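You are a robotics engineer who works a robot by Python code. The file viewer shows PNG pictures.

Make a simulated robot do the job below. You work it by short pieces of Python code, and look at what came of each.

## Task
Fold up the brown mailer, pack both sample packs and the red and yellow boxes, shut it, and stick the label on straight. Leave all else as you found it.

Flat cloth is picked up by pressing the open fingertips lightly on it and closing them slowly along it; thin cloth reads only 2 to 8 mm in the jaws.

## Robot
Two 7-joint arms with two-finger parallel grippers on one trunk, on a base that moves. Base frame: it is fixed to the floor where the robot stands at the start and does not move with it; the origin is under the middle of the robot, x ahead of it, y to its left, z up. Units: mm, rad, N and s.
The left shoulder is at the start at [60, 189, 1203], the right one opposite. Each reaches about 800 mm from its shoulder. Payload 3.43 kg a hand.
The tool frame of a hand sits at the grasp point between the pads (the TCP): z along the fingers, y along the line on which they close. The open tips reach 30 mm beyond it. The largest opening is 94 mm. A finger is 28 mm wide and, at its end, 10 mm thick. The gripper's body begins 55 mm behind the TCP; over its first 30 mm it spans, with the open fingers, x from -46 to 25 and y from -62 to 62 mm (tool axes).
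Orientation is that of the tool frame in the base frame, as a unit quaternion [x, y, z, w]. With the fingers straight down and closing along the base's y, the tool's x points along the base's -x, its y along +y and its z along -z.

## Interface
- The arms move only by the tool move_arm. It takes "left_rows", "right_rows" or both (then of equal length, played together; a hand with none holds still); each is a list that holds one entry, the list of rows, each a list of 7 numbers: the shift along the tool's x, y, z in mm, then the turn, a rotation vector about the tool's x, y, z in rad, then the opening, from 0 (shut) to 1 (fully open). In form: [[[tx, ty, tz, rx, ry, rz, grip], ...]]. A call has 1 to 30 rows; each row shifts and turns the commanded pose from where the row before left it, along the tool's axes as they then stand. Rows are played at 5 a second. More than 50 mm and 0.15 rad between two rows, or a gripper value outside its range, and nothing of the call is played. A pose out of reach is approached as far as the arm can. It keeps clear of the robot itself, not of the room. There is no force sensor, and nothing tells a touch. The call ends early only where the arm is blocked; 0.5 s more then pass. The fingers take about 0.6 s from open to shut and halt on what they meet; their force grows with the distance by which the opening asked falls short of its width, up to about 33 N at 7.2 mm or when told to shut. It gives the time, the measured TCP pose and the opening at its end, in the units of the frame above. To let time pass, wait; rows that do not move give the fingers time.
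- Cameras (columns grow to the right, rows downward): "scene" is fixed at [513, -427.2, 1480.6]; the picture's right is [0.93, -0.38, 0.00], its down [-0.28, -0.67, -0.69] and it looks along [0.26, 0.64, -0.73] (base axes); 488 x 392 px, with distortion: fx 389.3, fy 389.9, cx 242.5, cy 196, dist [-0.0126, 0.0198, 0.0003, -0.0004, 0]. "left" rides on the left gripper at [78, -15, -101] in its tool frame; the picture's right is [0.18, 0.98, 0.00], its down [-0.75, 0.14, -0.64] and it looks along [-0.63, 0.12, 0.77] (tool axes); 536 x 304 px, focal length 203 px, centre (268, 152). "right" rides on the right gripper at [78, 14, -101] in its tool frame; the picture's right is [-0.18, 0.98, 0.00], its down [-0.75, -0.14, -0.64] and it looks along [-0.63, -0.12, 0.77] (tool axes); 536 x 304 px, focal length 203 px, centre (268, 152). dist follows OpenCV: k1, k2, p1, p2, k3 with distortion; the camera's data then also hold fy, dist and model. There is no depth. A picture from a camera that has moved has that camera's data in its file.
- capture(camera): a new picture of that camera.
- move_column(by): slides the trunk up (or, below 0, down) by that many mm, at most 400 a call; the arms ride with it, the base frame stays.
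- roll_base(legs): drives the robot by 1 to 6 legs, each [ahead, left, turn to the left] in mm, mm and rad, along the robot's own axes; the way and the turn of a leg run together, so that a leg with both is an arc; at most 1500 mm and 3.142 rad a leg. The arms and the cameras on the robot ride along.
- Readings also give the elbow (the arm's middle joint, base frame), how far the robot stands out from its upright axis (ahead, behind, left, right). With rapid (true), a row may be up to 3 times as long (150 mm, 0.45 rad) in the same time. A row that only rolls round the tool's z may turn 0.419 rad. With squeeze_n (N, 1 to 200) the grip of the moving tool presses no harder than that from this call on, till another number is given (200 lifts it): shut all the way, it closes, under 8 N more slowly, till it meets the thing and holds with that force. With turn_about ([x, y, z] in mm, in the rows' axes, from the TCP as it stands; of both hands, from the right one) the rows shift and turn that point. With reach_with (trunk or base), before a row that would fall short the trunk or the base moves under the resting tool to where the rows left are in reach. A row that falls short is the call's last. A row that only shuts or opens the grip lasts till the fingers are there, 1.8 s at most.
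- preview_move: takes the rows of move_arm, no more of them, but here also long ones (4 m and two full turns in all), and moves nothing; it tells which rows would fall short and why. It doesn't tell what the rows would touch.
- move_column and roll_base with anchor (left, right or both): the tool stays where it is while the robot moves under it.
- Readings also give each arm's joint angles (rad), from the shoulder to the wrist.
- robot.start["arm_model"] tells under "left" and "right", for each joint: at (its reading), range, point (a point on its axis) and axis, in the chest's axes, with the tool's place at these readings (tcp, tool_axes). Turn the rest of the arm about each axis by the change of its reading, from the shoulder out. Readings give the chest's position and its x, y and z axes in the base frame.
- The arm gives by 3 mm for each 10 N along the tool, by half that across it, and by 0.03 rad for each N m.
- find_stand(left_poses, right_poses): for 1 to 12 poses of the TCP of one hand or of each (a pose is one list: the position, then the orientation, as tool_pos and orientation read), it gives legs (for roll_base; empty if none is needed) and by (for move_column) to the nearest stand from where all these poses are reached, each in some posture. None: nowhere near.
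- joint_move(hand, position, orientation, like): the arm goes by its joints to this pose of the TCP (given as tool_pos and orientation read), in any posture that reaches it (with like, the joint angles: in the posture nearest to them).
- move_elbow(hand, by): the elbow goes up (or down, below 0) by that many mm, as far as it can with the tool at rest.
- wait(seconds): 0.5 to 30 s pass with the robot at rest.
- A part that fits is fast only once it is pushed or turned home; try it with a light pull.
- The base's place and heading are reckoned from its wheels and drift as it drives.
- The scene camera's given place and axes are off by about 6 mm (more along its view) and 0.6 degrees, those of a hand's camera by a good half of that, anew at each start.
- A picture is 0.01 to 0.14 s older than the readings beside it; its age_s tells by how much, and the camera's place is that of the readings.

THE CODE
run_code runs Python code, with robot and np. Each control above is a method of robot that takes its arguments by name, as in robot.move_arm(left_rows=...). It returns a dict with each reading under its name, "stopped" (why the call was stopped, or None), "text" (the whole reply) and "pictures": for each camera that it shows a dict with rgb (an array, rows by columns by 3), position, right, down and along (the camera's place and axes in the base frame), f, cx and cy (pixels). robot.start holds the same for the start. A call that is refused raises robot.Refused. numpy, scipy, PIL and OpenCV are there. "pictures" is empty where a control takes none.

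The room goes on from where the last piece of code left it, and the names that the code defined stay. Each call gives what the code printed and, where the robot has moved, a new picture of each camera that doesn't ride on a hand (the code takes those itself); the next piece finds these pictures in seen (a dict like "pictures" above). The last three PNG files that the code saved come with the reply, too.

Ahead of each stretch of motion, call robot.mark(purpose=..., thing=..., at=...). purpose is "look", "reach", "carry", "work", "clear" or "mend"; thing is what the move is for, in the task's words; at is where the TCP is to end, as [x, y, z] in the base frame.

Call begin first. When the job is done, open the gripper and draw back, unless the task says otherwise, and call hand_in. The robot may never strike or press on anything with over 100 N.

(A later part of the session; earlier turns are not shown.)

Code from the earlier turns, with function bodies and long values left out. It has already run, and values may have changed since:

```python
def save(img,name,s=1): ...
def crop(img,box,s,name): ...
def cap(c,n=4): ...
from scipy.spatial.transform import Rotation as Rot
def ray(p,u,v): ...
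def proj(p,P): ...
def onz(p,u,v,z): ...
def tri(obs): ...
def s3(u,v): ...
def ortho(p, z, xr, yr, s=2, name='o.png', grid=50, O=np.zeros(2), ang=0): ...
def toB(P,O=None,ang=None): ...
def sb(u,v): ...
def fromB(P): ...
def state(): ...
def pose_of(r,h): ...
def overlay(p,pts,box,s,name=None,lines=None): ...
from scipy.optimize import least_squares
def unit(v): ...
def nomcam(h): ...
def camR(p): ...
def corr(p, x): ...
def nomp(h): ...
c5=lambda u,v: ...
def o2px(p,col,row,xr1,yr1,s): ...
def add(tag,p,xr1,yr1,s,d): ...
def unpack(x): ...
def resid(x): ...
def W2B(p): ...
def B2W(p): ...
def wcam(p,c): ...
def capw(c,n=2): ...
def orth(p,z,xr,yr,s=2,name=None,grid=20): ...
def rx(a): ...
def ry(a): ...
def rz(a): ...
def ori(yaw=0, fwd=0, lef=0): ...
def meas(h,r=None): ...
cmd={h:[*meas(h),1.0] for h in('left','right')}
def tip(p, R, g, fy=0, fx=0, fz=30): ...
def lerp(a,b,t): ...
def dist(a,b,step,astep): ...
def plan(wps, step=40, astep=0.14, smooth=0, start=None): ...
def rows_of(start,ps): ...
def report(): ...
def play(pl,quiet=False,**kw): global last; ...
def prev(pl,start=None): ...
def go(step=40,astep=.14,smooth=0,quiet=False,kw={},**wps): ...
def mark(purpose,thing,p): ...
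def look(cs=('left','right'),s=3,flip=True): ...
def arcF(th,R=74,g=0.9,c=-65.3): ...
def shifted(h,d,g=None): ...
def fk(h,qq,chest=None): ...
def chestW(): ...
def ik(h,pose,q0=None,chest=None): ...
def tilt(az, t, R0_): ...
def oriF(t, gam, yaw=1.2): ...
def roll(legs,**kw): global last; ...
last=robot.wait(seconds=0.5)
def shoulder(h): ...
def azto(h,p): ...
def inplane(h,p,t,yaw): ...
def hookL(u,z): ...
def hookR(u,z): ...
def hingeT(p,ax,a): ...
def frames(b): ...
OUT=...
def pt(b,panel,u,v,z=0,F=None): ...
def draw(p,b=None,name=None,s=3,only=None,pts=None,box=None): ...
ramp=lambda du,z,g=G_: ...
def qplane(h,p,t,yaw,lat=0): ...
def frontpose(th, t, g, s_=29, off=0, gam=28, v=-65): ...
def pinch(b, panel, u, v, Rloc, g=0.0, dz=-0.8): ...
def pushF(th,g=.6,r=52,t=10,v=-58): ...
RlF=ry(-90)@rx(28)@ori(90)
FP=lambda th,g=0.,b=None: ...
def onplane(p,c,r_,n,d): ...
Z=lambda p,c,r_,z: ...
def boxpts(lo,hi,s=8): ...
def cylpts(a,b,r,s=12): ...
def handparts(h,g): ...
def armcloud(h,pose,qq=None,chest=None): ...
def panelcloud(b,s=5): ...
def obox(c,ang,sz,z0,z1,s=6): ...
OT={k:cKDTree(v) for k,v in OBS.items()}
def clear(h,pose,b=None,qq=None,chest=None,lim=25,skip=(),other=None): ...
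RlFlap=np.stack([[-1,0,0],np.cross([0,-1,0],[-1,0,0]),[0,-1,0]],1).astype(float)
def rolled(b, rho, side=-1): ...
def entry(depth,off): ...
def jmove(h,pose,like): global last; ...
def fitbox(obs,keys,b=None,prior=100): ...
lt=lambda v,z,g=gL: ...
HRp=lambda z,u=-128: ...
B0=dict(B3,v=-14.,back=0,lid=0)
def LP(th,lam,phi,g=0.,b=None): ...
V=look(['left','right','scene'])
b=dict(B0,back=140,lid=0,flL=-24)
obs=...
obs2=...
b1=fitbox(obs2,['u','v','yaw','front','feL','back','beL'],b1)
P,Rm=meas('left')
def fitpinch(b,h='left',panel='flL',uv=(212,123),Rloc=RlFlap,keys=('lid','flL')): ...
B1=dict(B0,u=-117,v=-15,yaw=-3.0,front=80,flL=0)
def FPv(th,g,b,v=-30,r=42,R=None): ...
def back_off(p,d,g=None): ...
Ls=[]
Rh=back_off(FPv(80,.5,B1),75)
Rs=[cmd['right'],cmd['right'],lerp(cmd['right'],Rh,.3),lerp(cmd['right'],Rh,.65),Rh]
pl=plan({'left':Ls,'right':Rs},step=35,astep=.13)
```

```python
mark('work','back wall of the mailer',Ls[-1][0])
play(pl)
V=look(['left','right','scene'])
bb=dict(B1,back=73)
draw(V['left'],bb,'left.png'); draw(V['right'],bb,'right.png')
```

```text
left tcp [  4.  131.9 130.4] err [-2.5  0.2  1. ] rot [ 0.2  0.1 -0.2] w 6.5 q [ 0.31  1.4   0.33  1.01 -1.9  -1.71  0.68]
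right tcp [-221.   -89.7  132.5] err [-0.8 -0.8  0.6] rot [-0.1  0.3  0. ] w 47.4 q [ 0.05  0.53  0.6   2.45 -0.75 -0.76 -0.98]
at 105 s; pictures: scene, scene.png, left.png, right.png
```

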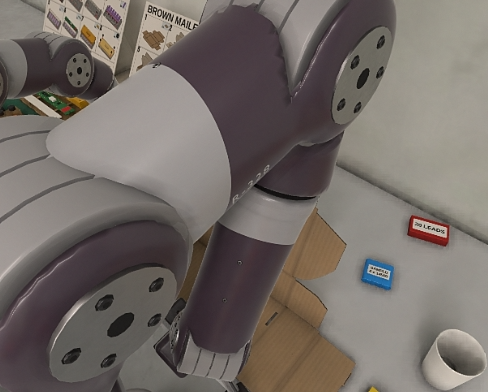

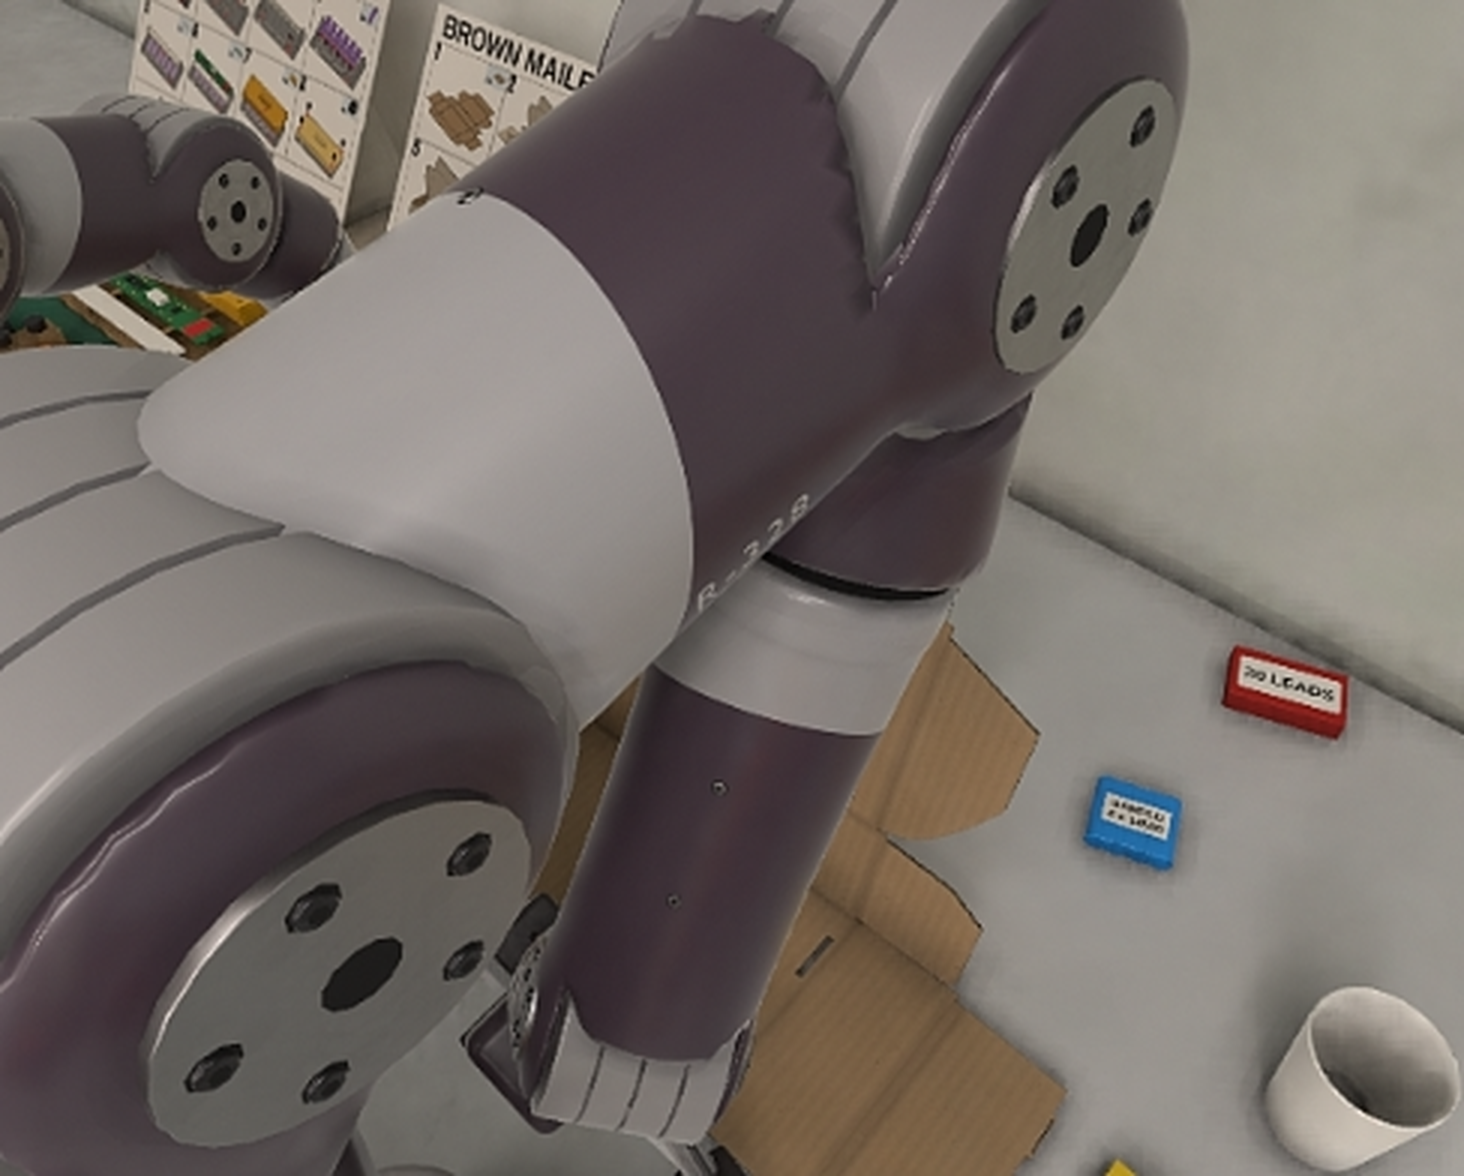

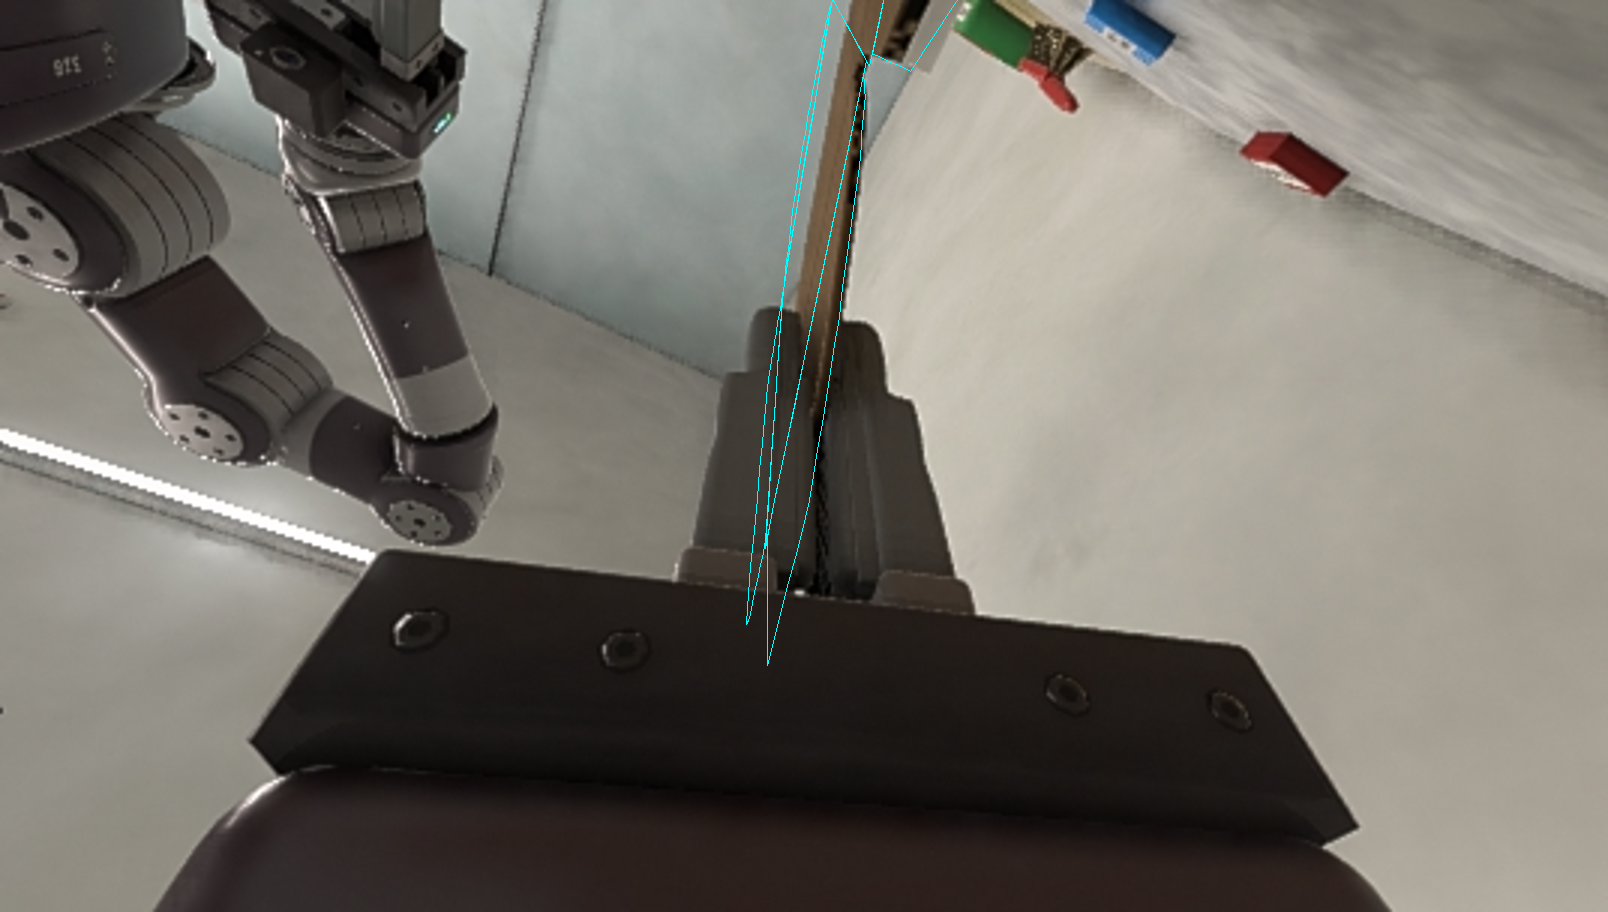

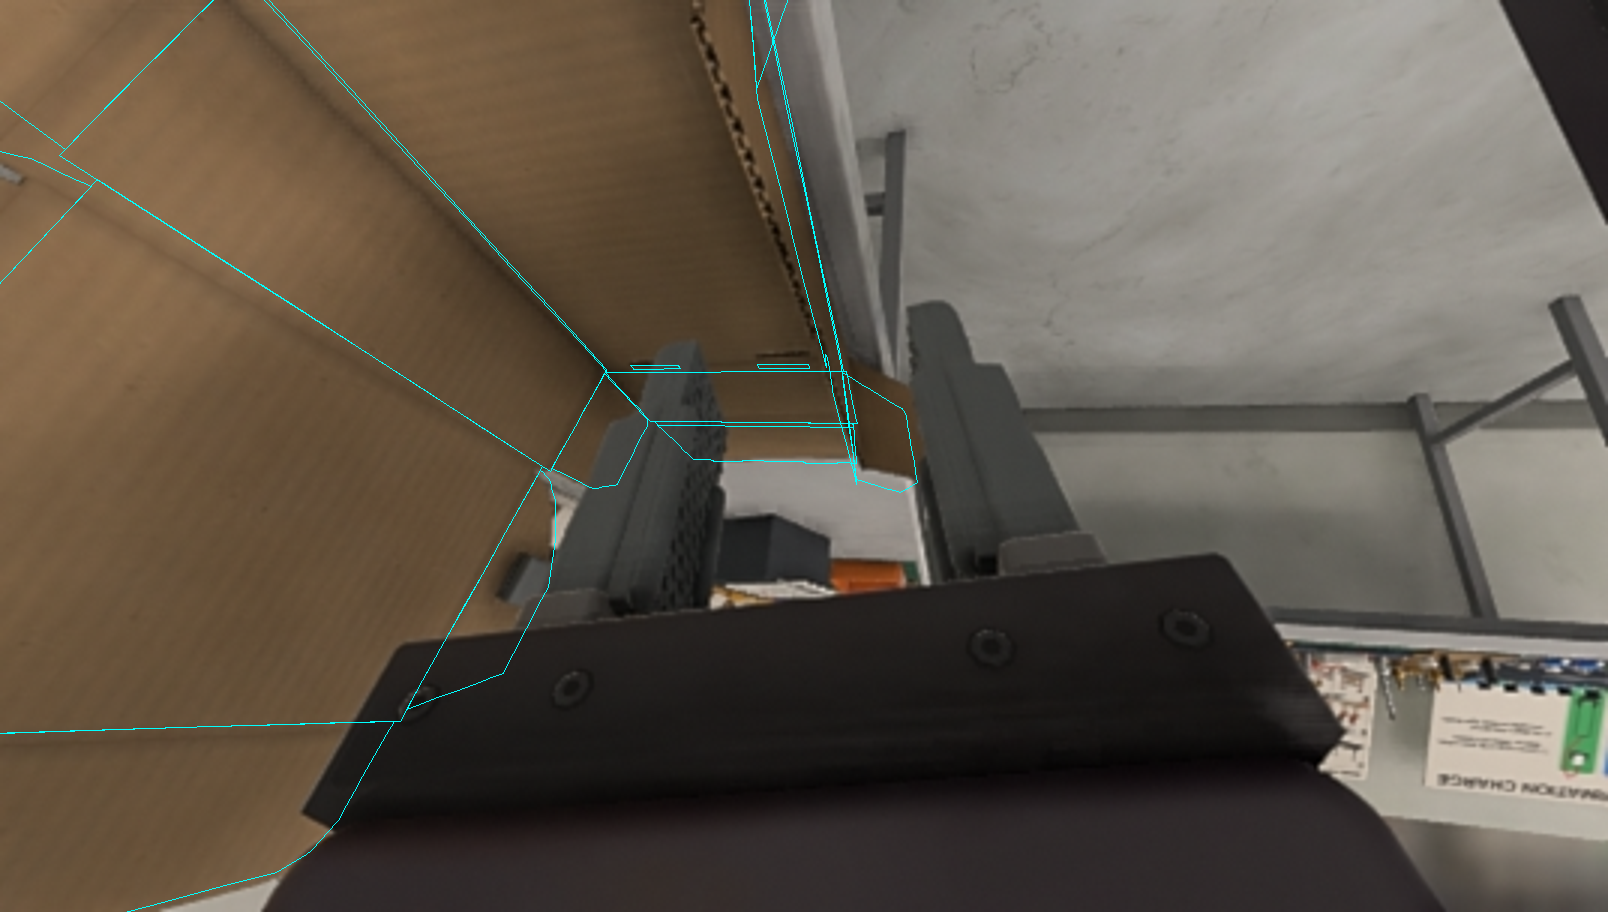

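```python
obs=[(V['right'],'bot',-25,112,756,357),(V['right'],'bot',-56,112,808,353),(V['right'],'bot',75.8,118,604,372),(V['right'],'inL',70.6,268.5,697,458),(V['right'],'front',-149,115,858,467),
(V['scene'],'bot',56,-112,830,940),(V['scene'],'bot',25,-112,799,973),(V['scene'],'inR',70.6,-268.5,1066,1092),(V['scene'],'beR',131,-187,981,928),(V['scene'],'flR',269,-170,1040,735),(V['scene'],'flR',212,-170,1005,810),(V['scene'],'back',148.5,-115,888,835),(V['right'],'front',-149,-10.5,697,20)]
b2=fitbox(obs,['u','v','z','yaw','pitch','roll','front','back'],dict(B1,back=73),prior=[100,100,3,100,5,5,100,100])
draw(V['right'],b2,'right.png'); draw(V['scene'],b2,'scene.png')
crop(V['right']['rgb'],(190,0,350,180),7,'c.png')
```

```text
{'u': -97.5, 'v': -50.9, 'z': -26.8, 'yaw': 14.7, 'pitch': 14.6, 'roll': 23.7, 'front': 46.5, 'back': 28.8} res px [-5.6 -2.7 -6.8 -1.8  5.9 -3.9 14.2 21.3  4.  -8.3  7.7  4.5 14.   5.2 -8.9 -9.1 -0.1 -0.9  0.3  7.4  1.5  3.   7.7  4.4 -0.1  9.5]
at 105 s; pictures: right.png, scene.png, c.png
```

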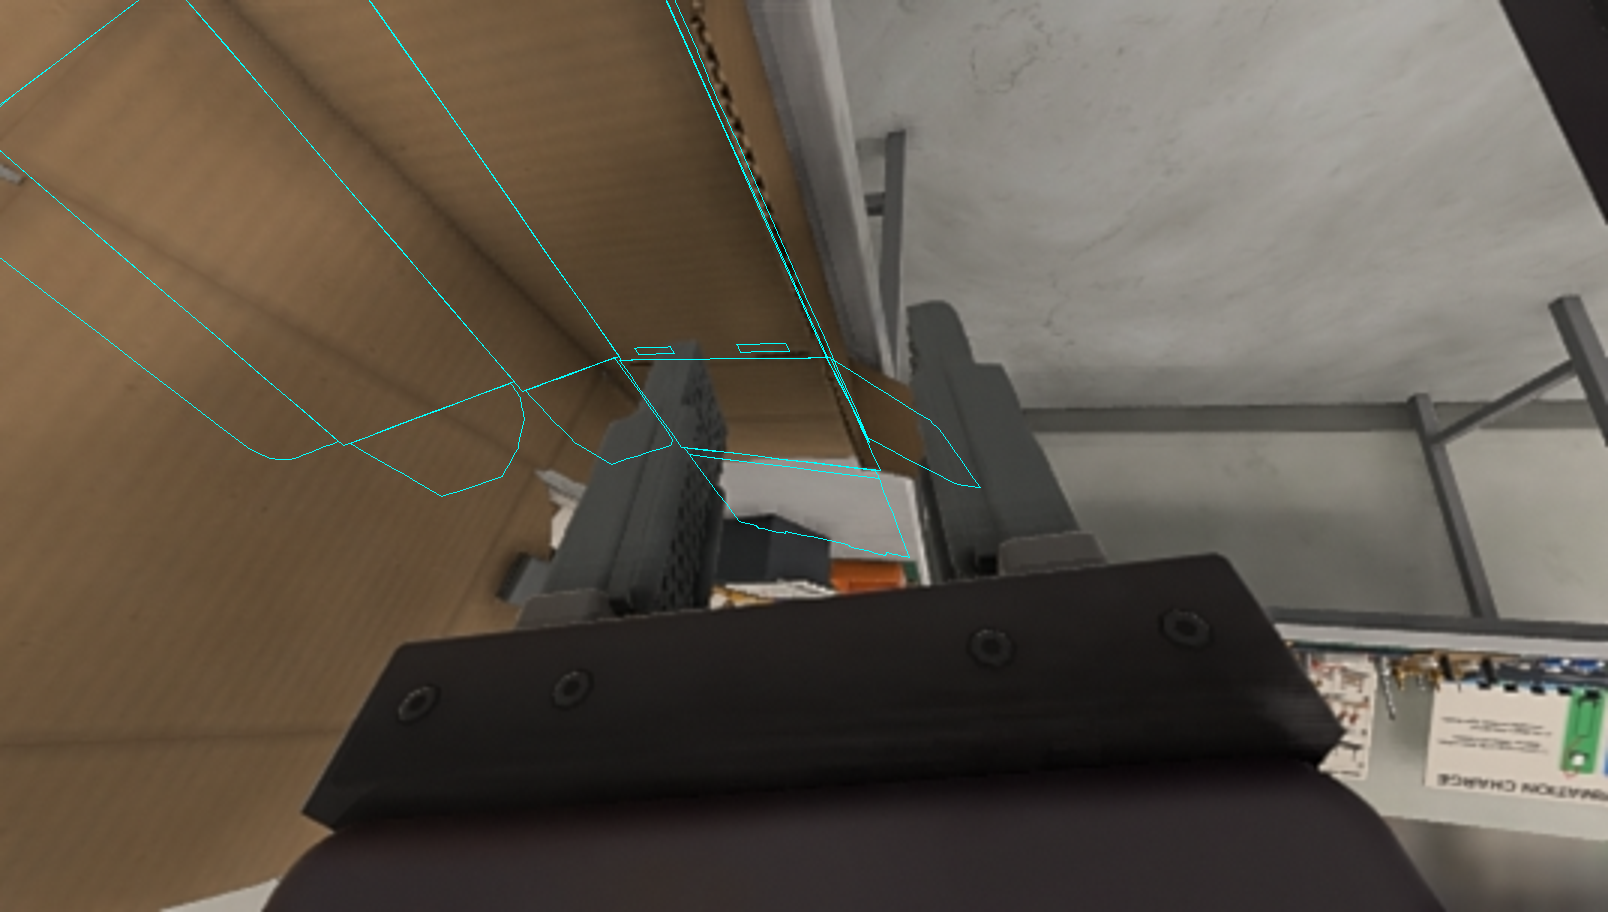

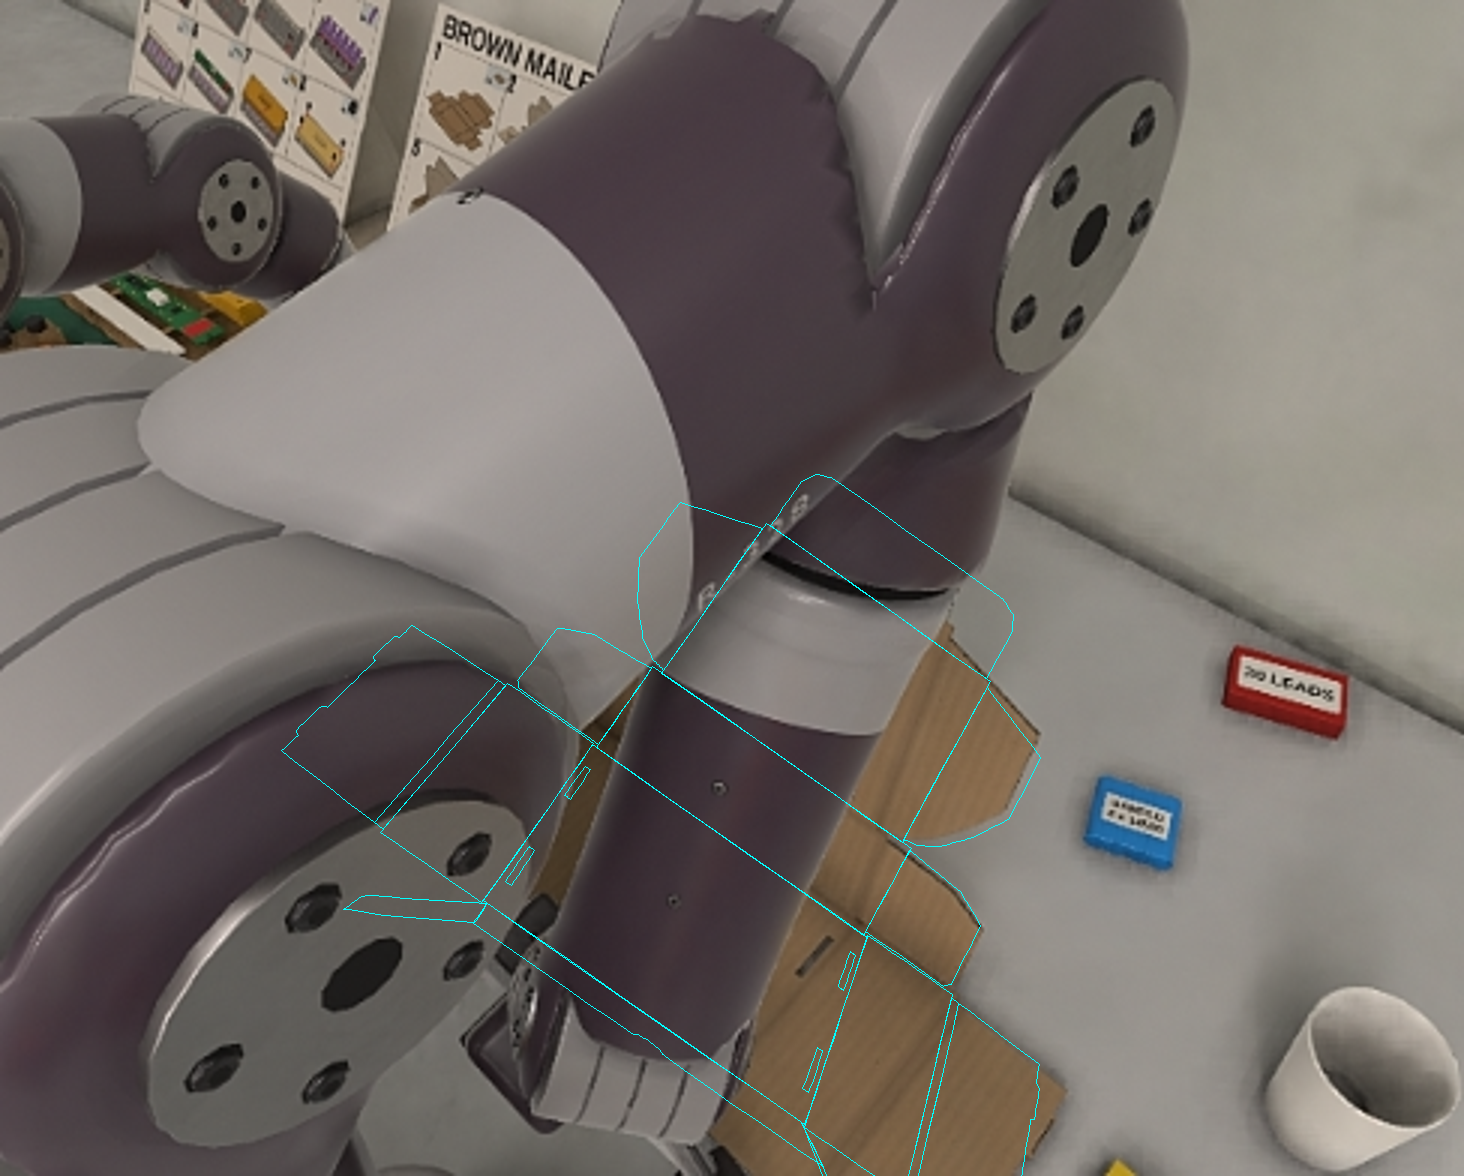

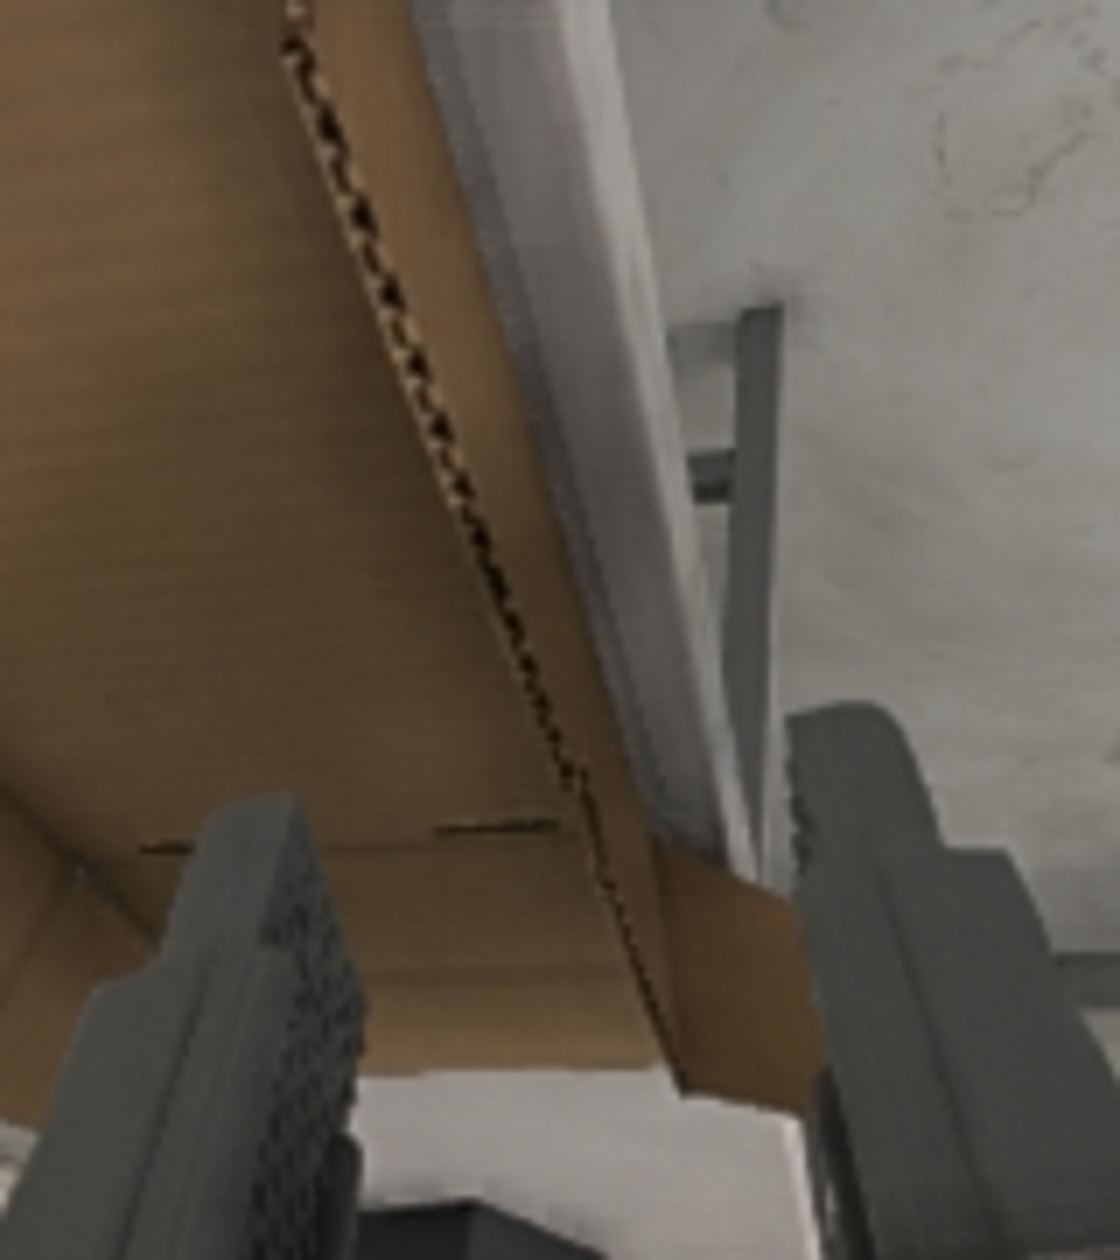

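```python
obs=[(V['right'],'bot',-25,112,756,357),(V['right'],'bot',-56,112,808,353),(V['right'],'bot',75.8,118,604,372),(V['right'],'front',-149,115,862,467),
(V['scene'],'bot',56,-112,830,940),(V['scene'],'bot',25,-112,799,973),(V['scene'],'outR',77.5,-191.5,957,1000),(V['scene'],'inR',70.6,-268.5,1066,1092),(V['scene'],'beR',131,-187,981,928),(V['scene'],'flR',269,-170,1040,735),(V['scene'],'flR',212,-170,1005,810),(V['scene'],'back',148.5,-115,888,835)]
b2=fitbox(obs,['u','v','yaw','front','back'],dict(B1,back=73))
draw(V['right'],b2,'right.png'); draw(V['scene'],b2,'scene.png')
```

```text
{'u': -113.0, 'v': -21.8, 'yaw': -0.3, 'front': 76.9, 'back': 70.7} res px [ 0.2  1.   0.   1.8  1.1 -0.7  0.6  3.   0.8 -0.8  0.6  0.1  0.7 -1.6 -0.2 -0.2  0.1  1.3  1.  -0.3 -0.   1.1  0.4  0.8]
at 105 s; pictures: right.png, scene.png
```

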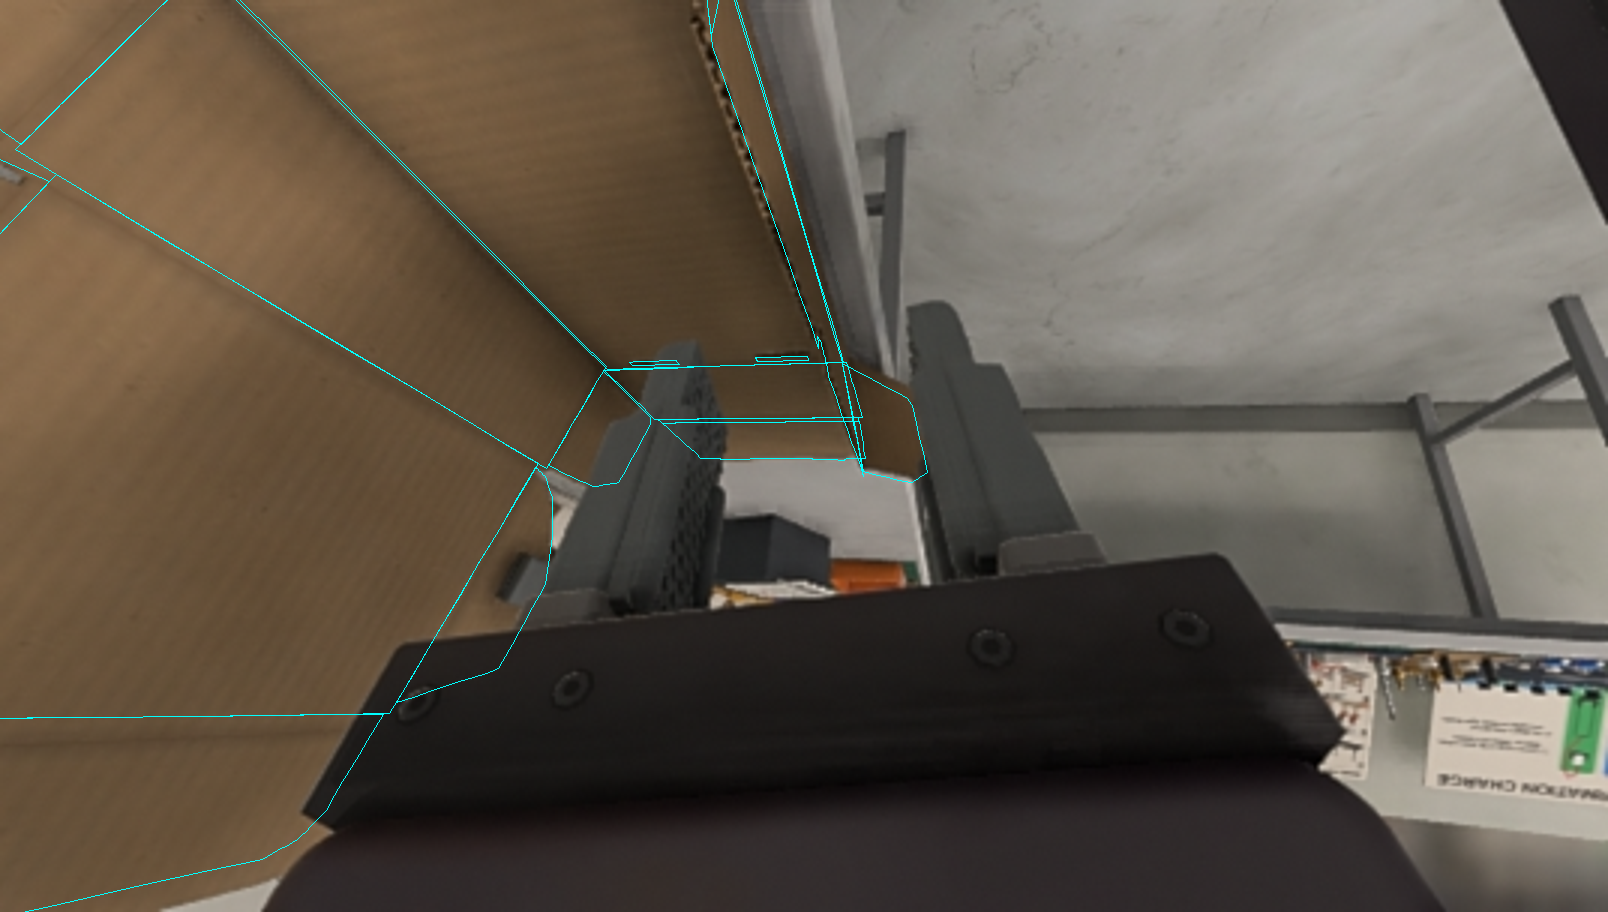

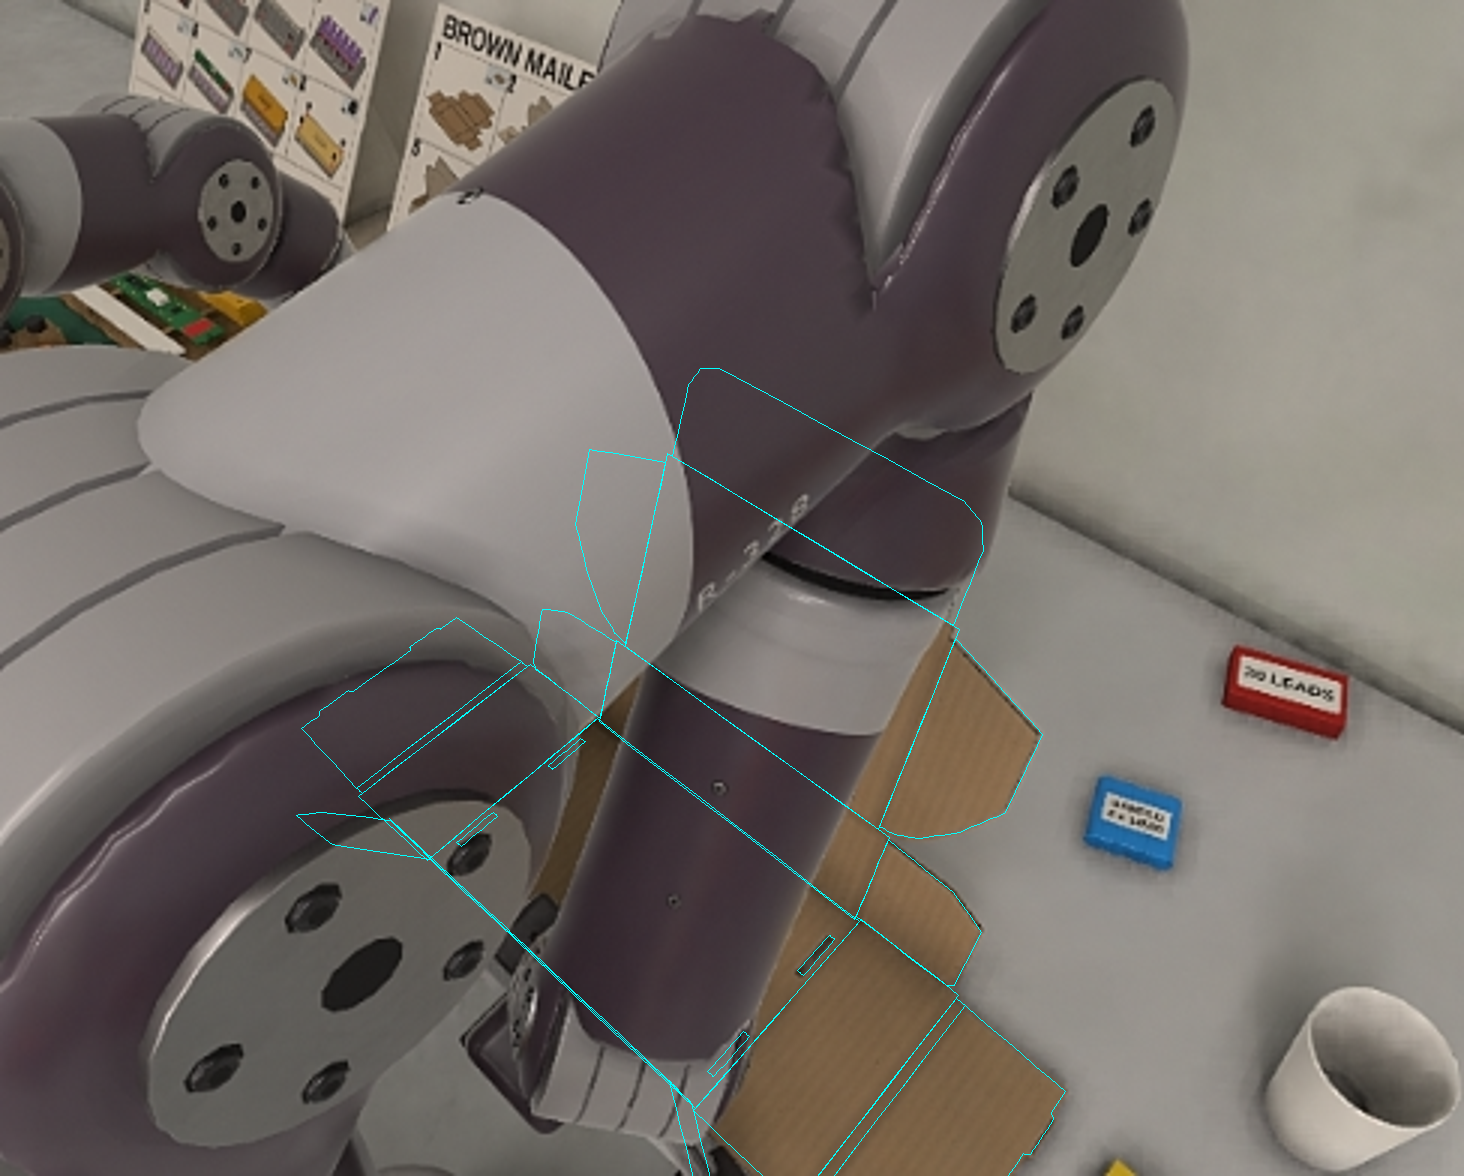

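```python
B1=dict(b2,front=79,back=71)
B2=dict(B1,u=-75,v=-25,yaw=0,front=87)
def earpose(b,ear,e,R,d=52,h0=22,gap=0.,g=0.):
    # closed fingers' tip touching the outside of an ear folded by e
    bb=dict(b,**{ear:e}); T=frames(bb)[ear]; su=1 if ear[0]=='b' else -1; sv=1 if ear[-1]=='L' else -1
    n=T[:3,2]; off=abs(R[:,0]@n)*13+abs(R[:,1]@n)*10+2.5+gap
    return tip((T@[su*(75.8+h0),sv*(115+d),-.8-off,1])[:3],R,g),bb
Rp=FPv(79,.3,B1); Rc=FPv(79,0,B1)
HR=FPv(87,0,B2); HRd=[HR[0]+[0,0,-4],HR[1],0]
es=[(0,ori(-75,-8,-46),10),(0,ori(-72,-8,-45),0),(25,ori(-64,-4,-43),0),(50,ori(-55,0,-38),0),(75,ori(-45,2,-31),0),(100,ori(-35,4,-24),0),(125,ori(-25,6,-17),0),(145,ori(-17,7,-12),0),(163,ori(-10,8,-8),0)]
qq=last['left_joint angles']; BE=[]
oth=armcloud('right',HR,ik('right',HR)[0])
for e,R,gap in es:
    p,bb=earpose(B2,'beL',e,R,gap=gap); BE.append(p); qq,er=ik('left',p,qq)
    print(e,(p[0]+R[:,2]*30).round(),qq.round(2),round(er,1),clear('left',p,bb,qq,other=oth))
```

```text
0 [ 29. 142.  13.] [ 0.23  1.37  0.27  0.94 -2.32 -1.13  0.96] 0.0 finger-table 2, finger-beL 4, finger-outL 15, finger-spL 24
0 [ 21. 142.  16.] [ 0.22  1.31  0.3   1.01 -2.31 -1.09  0.99] 0.0 finger-table 5, finger-beL 1, finger-outL 12, finger-spL 20, finger-inL 25
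25 [ -1. 143.  23.] [ 0.23  1.14  0.4   1.21 -2.21 -0.94  0.99] 0.0 finger-table 13, finger-beL 1, finger-outL 12, finger-spL 17, finger-inL 22
50 [-21. 135.  30.] [ 0.2   0.98  0.5   1.39 -2.06 -0.76  1.  ] 0.0 finger-beL 3, finger-outL 20
75 [-36. 119.  35.] [ 0.11  0.85  0.56  1.53 -1.92 -0.58  1.1 ] 0.0 finger-beL 3
100 [-43.  98.  38.] [-0.02  0.76  0.6   1.61 -1.75 -0.42  1.22] 0.0 finger-beL 3
125 [-41.  74.  37.] [-0.17  0.74  0.57  1.65 -1.62 -0.27  1.39] 0.0 finger-beL 2, body-flL 22
145 [-33.  57.  34.] [-0.27  0.84  0.41  1.71 -1.62 -0.17  1.62] 0.0 finger-beL 3, body-flL 21
163 [-20.  45.  30.] [-0.33  1.02  0.09  1.83 -1.77 -0.09  1.95] 0.0 finger-back 16, finger-beL 2, body-lid 21, body-flL 15
at 105 s; pictures: none, as the robot has not moved
```

```python
es=[(0,ori(-75,-8,-46),12,34),(0,ori(-72,-8,-45),0,33),(25,ori(-64,-5,-43),0,29),(50,ori(-55,-3,-40),0,25),(75,ori(-45,-2,-35),0,22),(100,ori(-35,-1,-31),0,22),(125,ori(-25,0,-27),0,22),(145,ori(-17,0,-24),0,22),(164,ori(-10,0,-22),0,22)]
qq=last['left_joint angles']; BE=[]
for e,R,gap,h0 in es:
    p,bb=earpose(B2,'beL',e,R,gap=gap,h0=h0); BE.append(p); qq,er=ik('left',p,qq)
    print(e,(p[0]+R[:,2]*30).round(),qq.round(2),round(er,1),clear('left',p,bb,qq,other=oth))
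pl=plan({'right':[back_off(FPv(79,.45,B1),35),Rp,Rc]},step=30); r=prev(pl)
mark('reach','front wall of the mailer',Rc[0])
play(pl,True); go(right=[Rc])
```

```text
0 [ 35. 142.  23.] [ 0.22  1.35  0.26  0.94 -2.32 -1.15  0.99] 0.0 finger-table 13, finger-beL 6
0 [ 24. 142.  26.] [ 0.22  1.29  0.29  1.02 -2.32 -1.1   1.01] 0.0 finger-beL 1, finger-outL 22
25 [  1. 143.  30.] [ 0.23  1.14  0.39  1.2  -2.24 -0.96  1.02] 0.0 finger-beL 1, finger-outL 19, finger-spL 22
50 [-20. 135.  33.] [ 0.21  1.02  0.46  1.35 -2.15 -0.83  1.08] 0.0 finger-beL 3, finger-outL 23
75 [-36. 119.  35.] [ 0.14  0.93  0.5   1.48 -2.06 -0.69  1.21] 0.0 finger-beL 3
100 [-43.  97.  38.] [ 0.05  0.87  0.51  1.56 -1.96 -0.59  1.36] 0.0 finger-beL 3, body-flL 24
125 [-41.  73.  37.] [-0.06  0.86  0.48  1.6  -1.89 -0.5   1.57] 0.0 finger-beL 3, body-flL 16
145 [-32.  56.  34.] [-0.13  0.91  0.4   1.61 -1.94 -0.45  1.82] 0.0 finger-beL 3, body-lid 24, body-flL 7
164 [-19.  44.  29.] [-0.17  0.97  0.31  1.59 -2.03 -0.42  2.08] 0.0 finger-back 13, finger-beL 2, body-lid 8, body-flL 1
4 rows: every row is in reach
left tcp [  3.9 132.4 130.2] err [-2.5  0.7  0.8] rot [ 0.1 -0.1 -0.2] w 6.5 q [ 0.31  1.4   0.33  1.01 -1.9  -1.71  0.68]
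right tcp [-201.1  -66.    66.9] err [ 1.  -0.6  0.5] rot [-0.   0.2  0.4] w 6.9 q [-0.08  0.76  0.68  2.19 -0.67 -0.83 -1.  ]
at 106 s; pictures: scene
```

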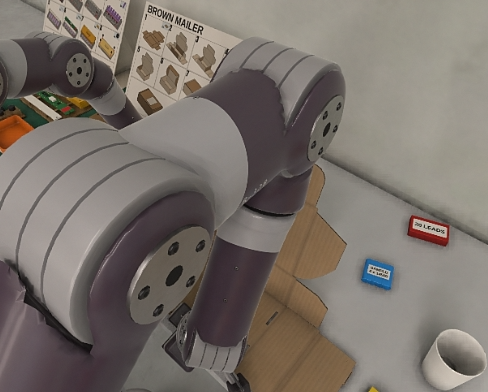

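```python
c=cmd['left']; 
L1=[c[0],c[1],.25]; L2=back_off(c,62,.25)
L3=tip([20,178,118],ori(-84,-16,-76),.1); L4=tip([42,178,66],ori(-78,-10,-54),0); L5=BE[0]
Rm_=lambda w,th,dz=0: (lambda p:[p[0]+[0,0,dz],p[1],0])(FPv(th,0,{k:B1[k]*(1-w)+B2[k]*w for k in B1}))
Ls=[L1,L2,L3,L4,L5]; Rs=[Rc,Rm_(0,86),Rm_(.35,87),Rm_(.95,87),HRd]
ws=[0,0,.35,.95,1]
qq=last['left_joint angles']
for p,w in zip(Ls,ws):
    qq,er=ik('left',p,qq); print(qq.round(2),round(er,1),clear('left',p,{k:B1[k]*(1-w)+B2[k]*w for k in B1},qq))
for a,b_,w in((L3,L4,.65),(L4,L5,1),(L2,L3,.2)):
    print(clear('left',lerp(a,b_,.5),{k:B1[k]*(1-w)+B2[k]*w for k in B1}))
pl=plan({'left':Ls,'right':Rs},step=30,astep=.13); r=prev(pl)
```

```text
[ 0.3   1.41  0.32  0.99 -1.9  -1.71  0.69] 0.0 finger-lid 19, finger-flL 10
[ 0.43  1.5   0.24  0.88 -1.99 -1.8   0.77] 0.0 finger-flL 20
[ 0.38  1.64  0.06  0.62 -2.21 -1.85  0.82] 0.0 
[ 0.32  1.42  0.18  0.82 -2.35 -1.41  0.95] 0.0 
[ 0.22  1.35  0.27  0.93 -2.32 -1.15  0.99] 0.0 finger-table 13, finger-beL 6

finger-beL 11
finger-flL 22
11 rows: every row is in reach
at 106 s; pictures: scene
```

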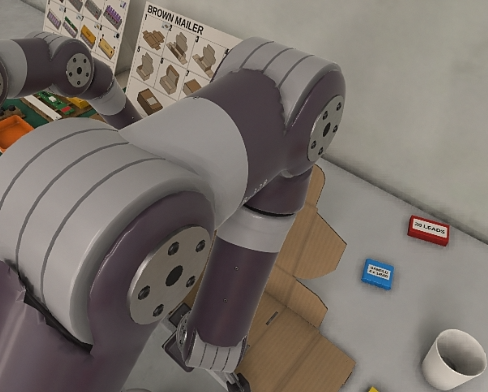

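```python
mark('clear','lid flap of the mailer',L2[0])
go(left=[L1],quiet=True)
mark('reach','left back ear of the mailer',L4[0])
go(left=[L2,L3,L4],right=[Rm_(0,86),Rm_(.45,87),HR],step=30,astep=.13)
V=look(['left','right','scene'])
draw(V['left'],B2,'left.png'); draw(V['right'],B2,'right.png'); draw(V['scene'],B2,'scene.png')
```

```text
left tcp [ 44.2 201.8  82.9] err [-3.  -0.1 -0.5] rot [-0.  -0.1 -0. ] w 0.4 q [ 0.32  1.36  0.25  0.82 -2.35 -1.4   0.94]
right tcp [-155.7  -69.5   68.3] err [-1.3 -0.4  0.7] rot [ 0.  -0.2 -0.1] w 6.9 q [-0.04  0.8   0.45  2.12 -1.05 -0.57 -0.56]
at 110 s; pictures: scene, left.png, right.png, scene.png
```

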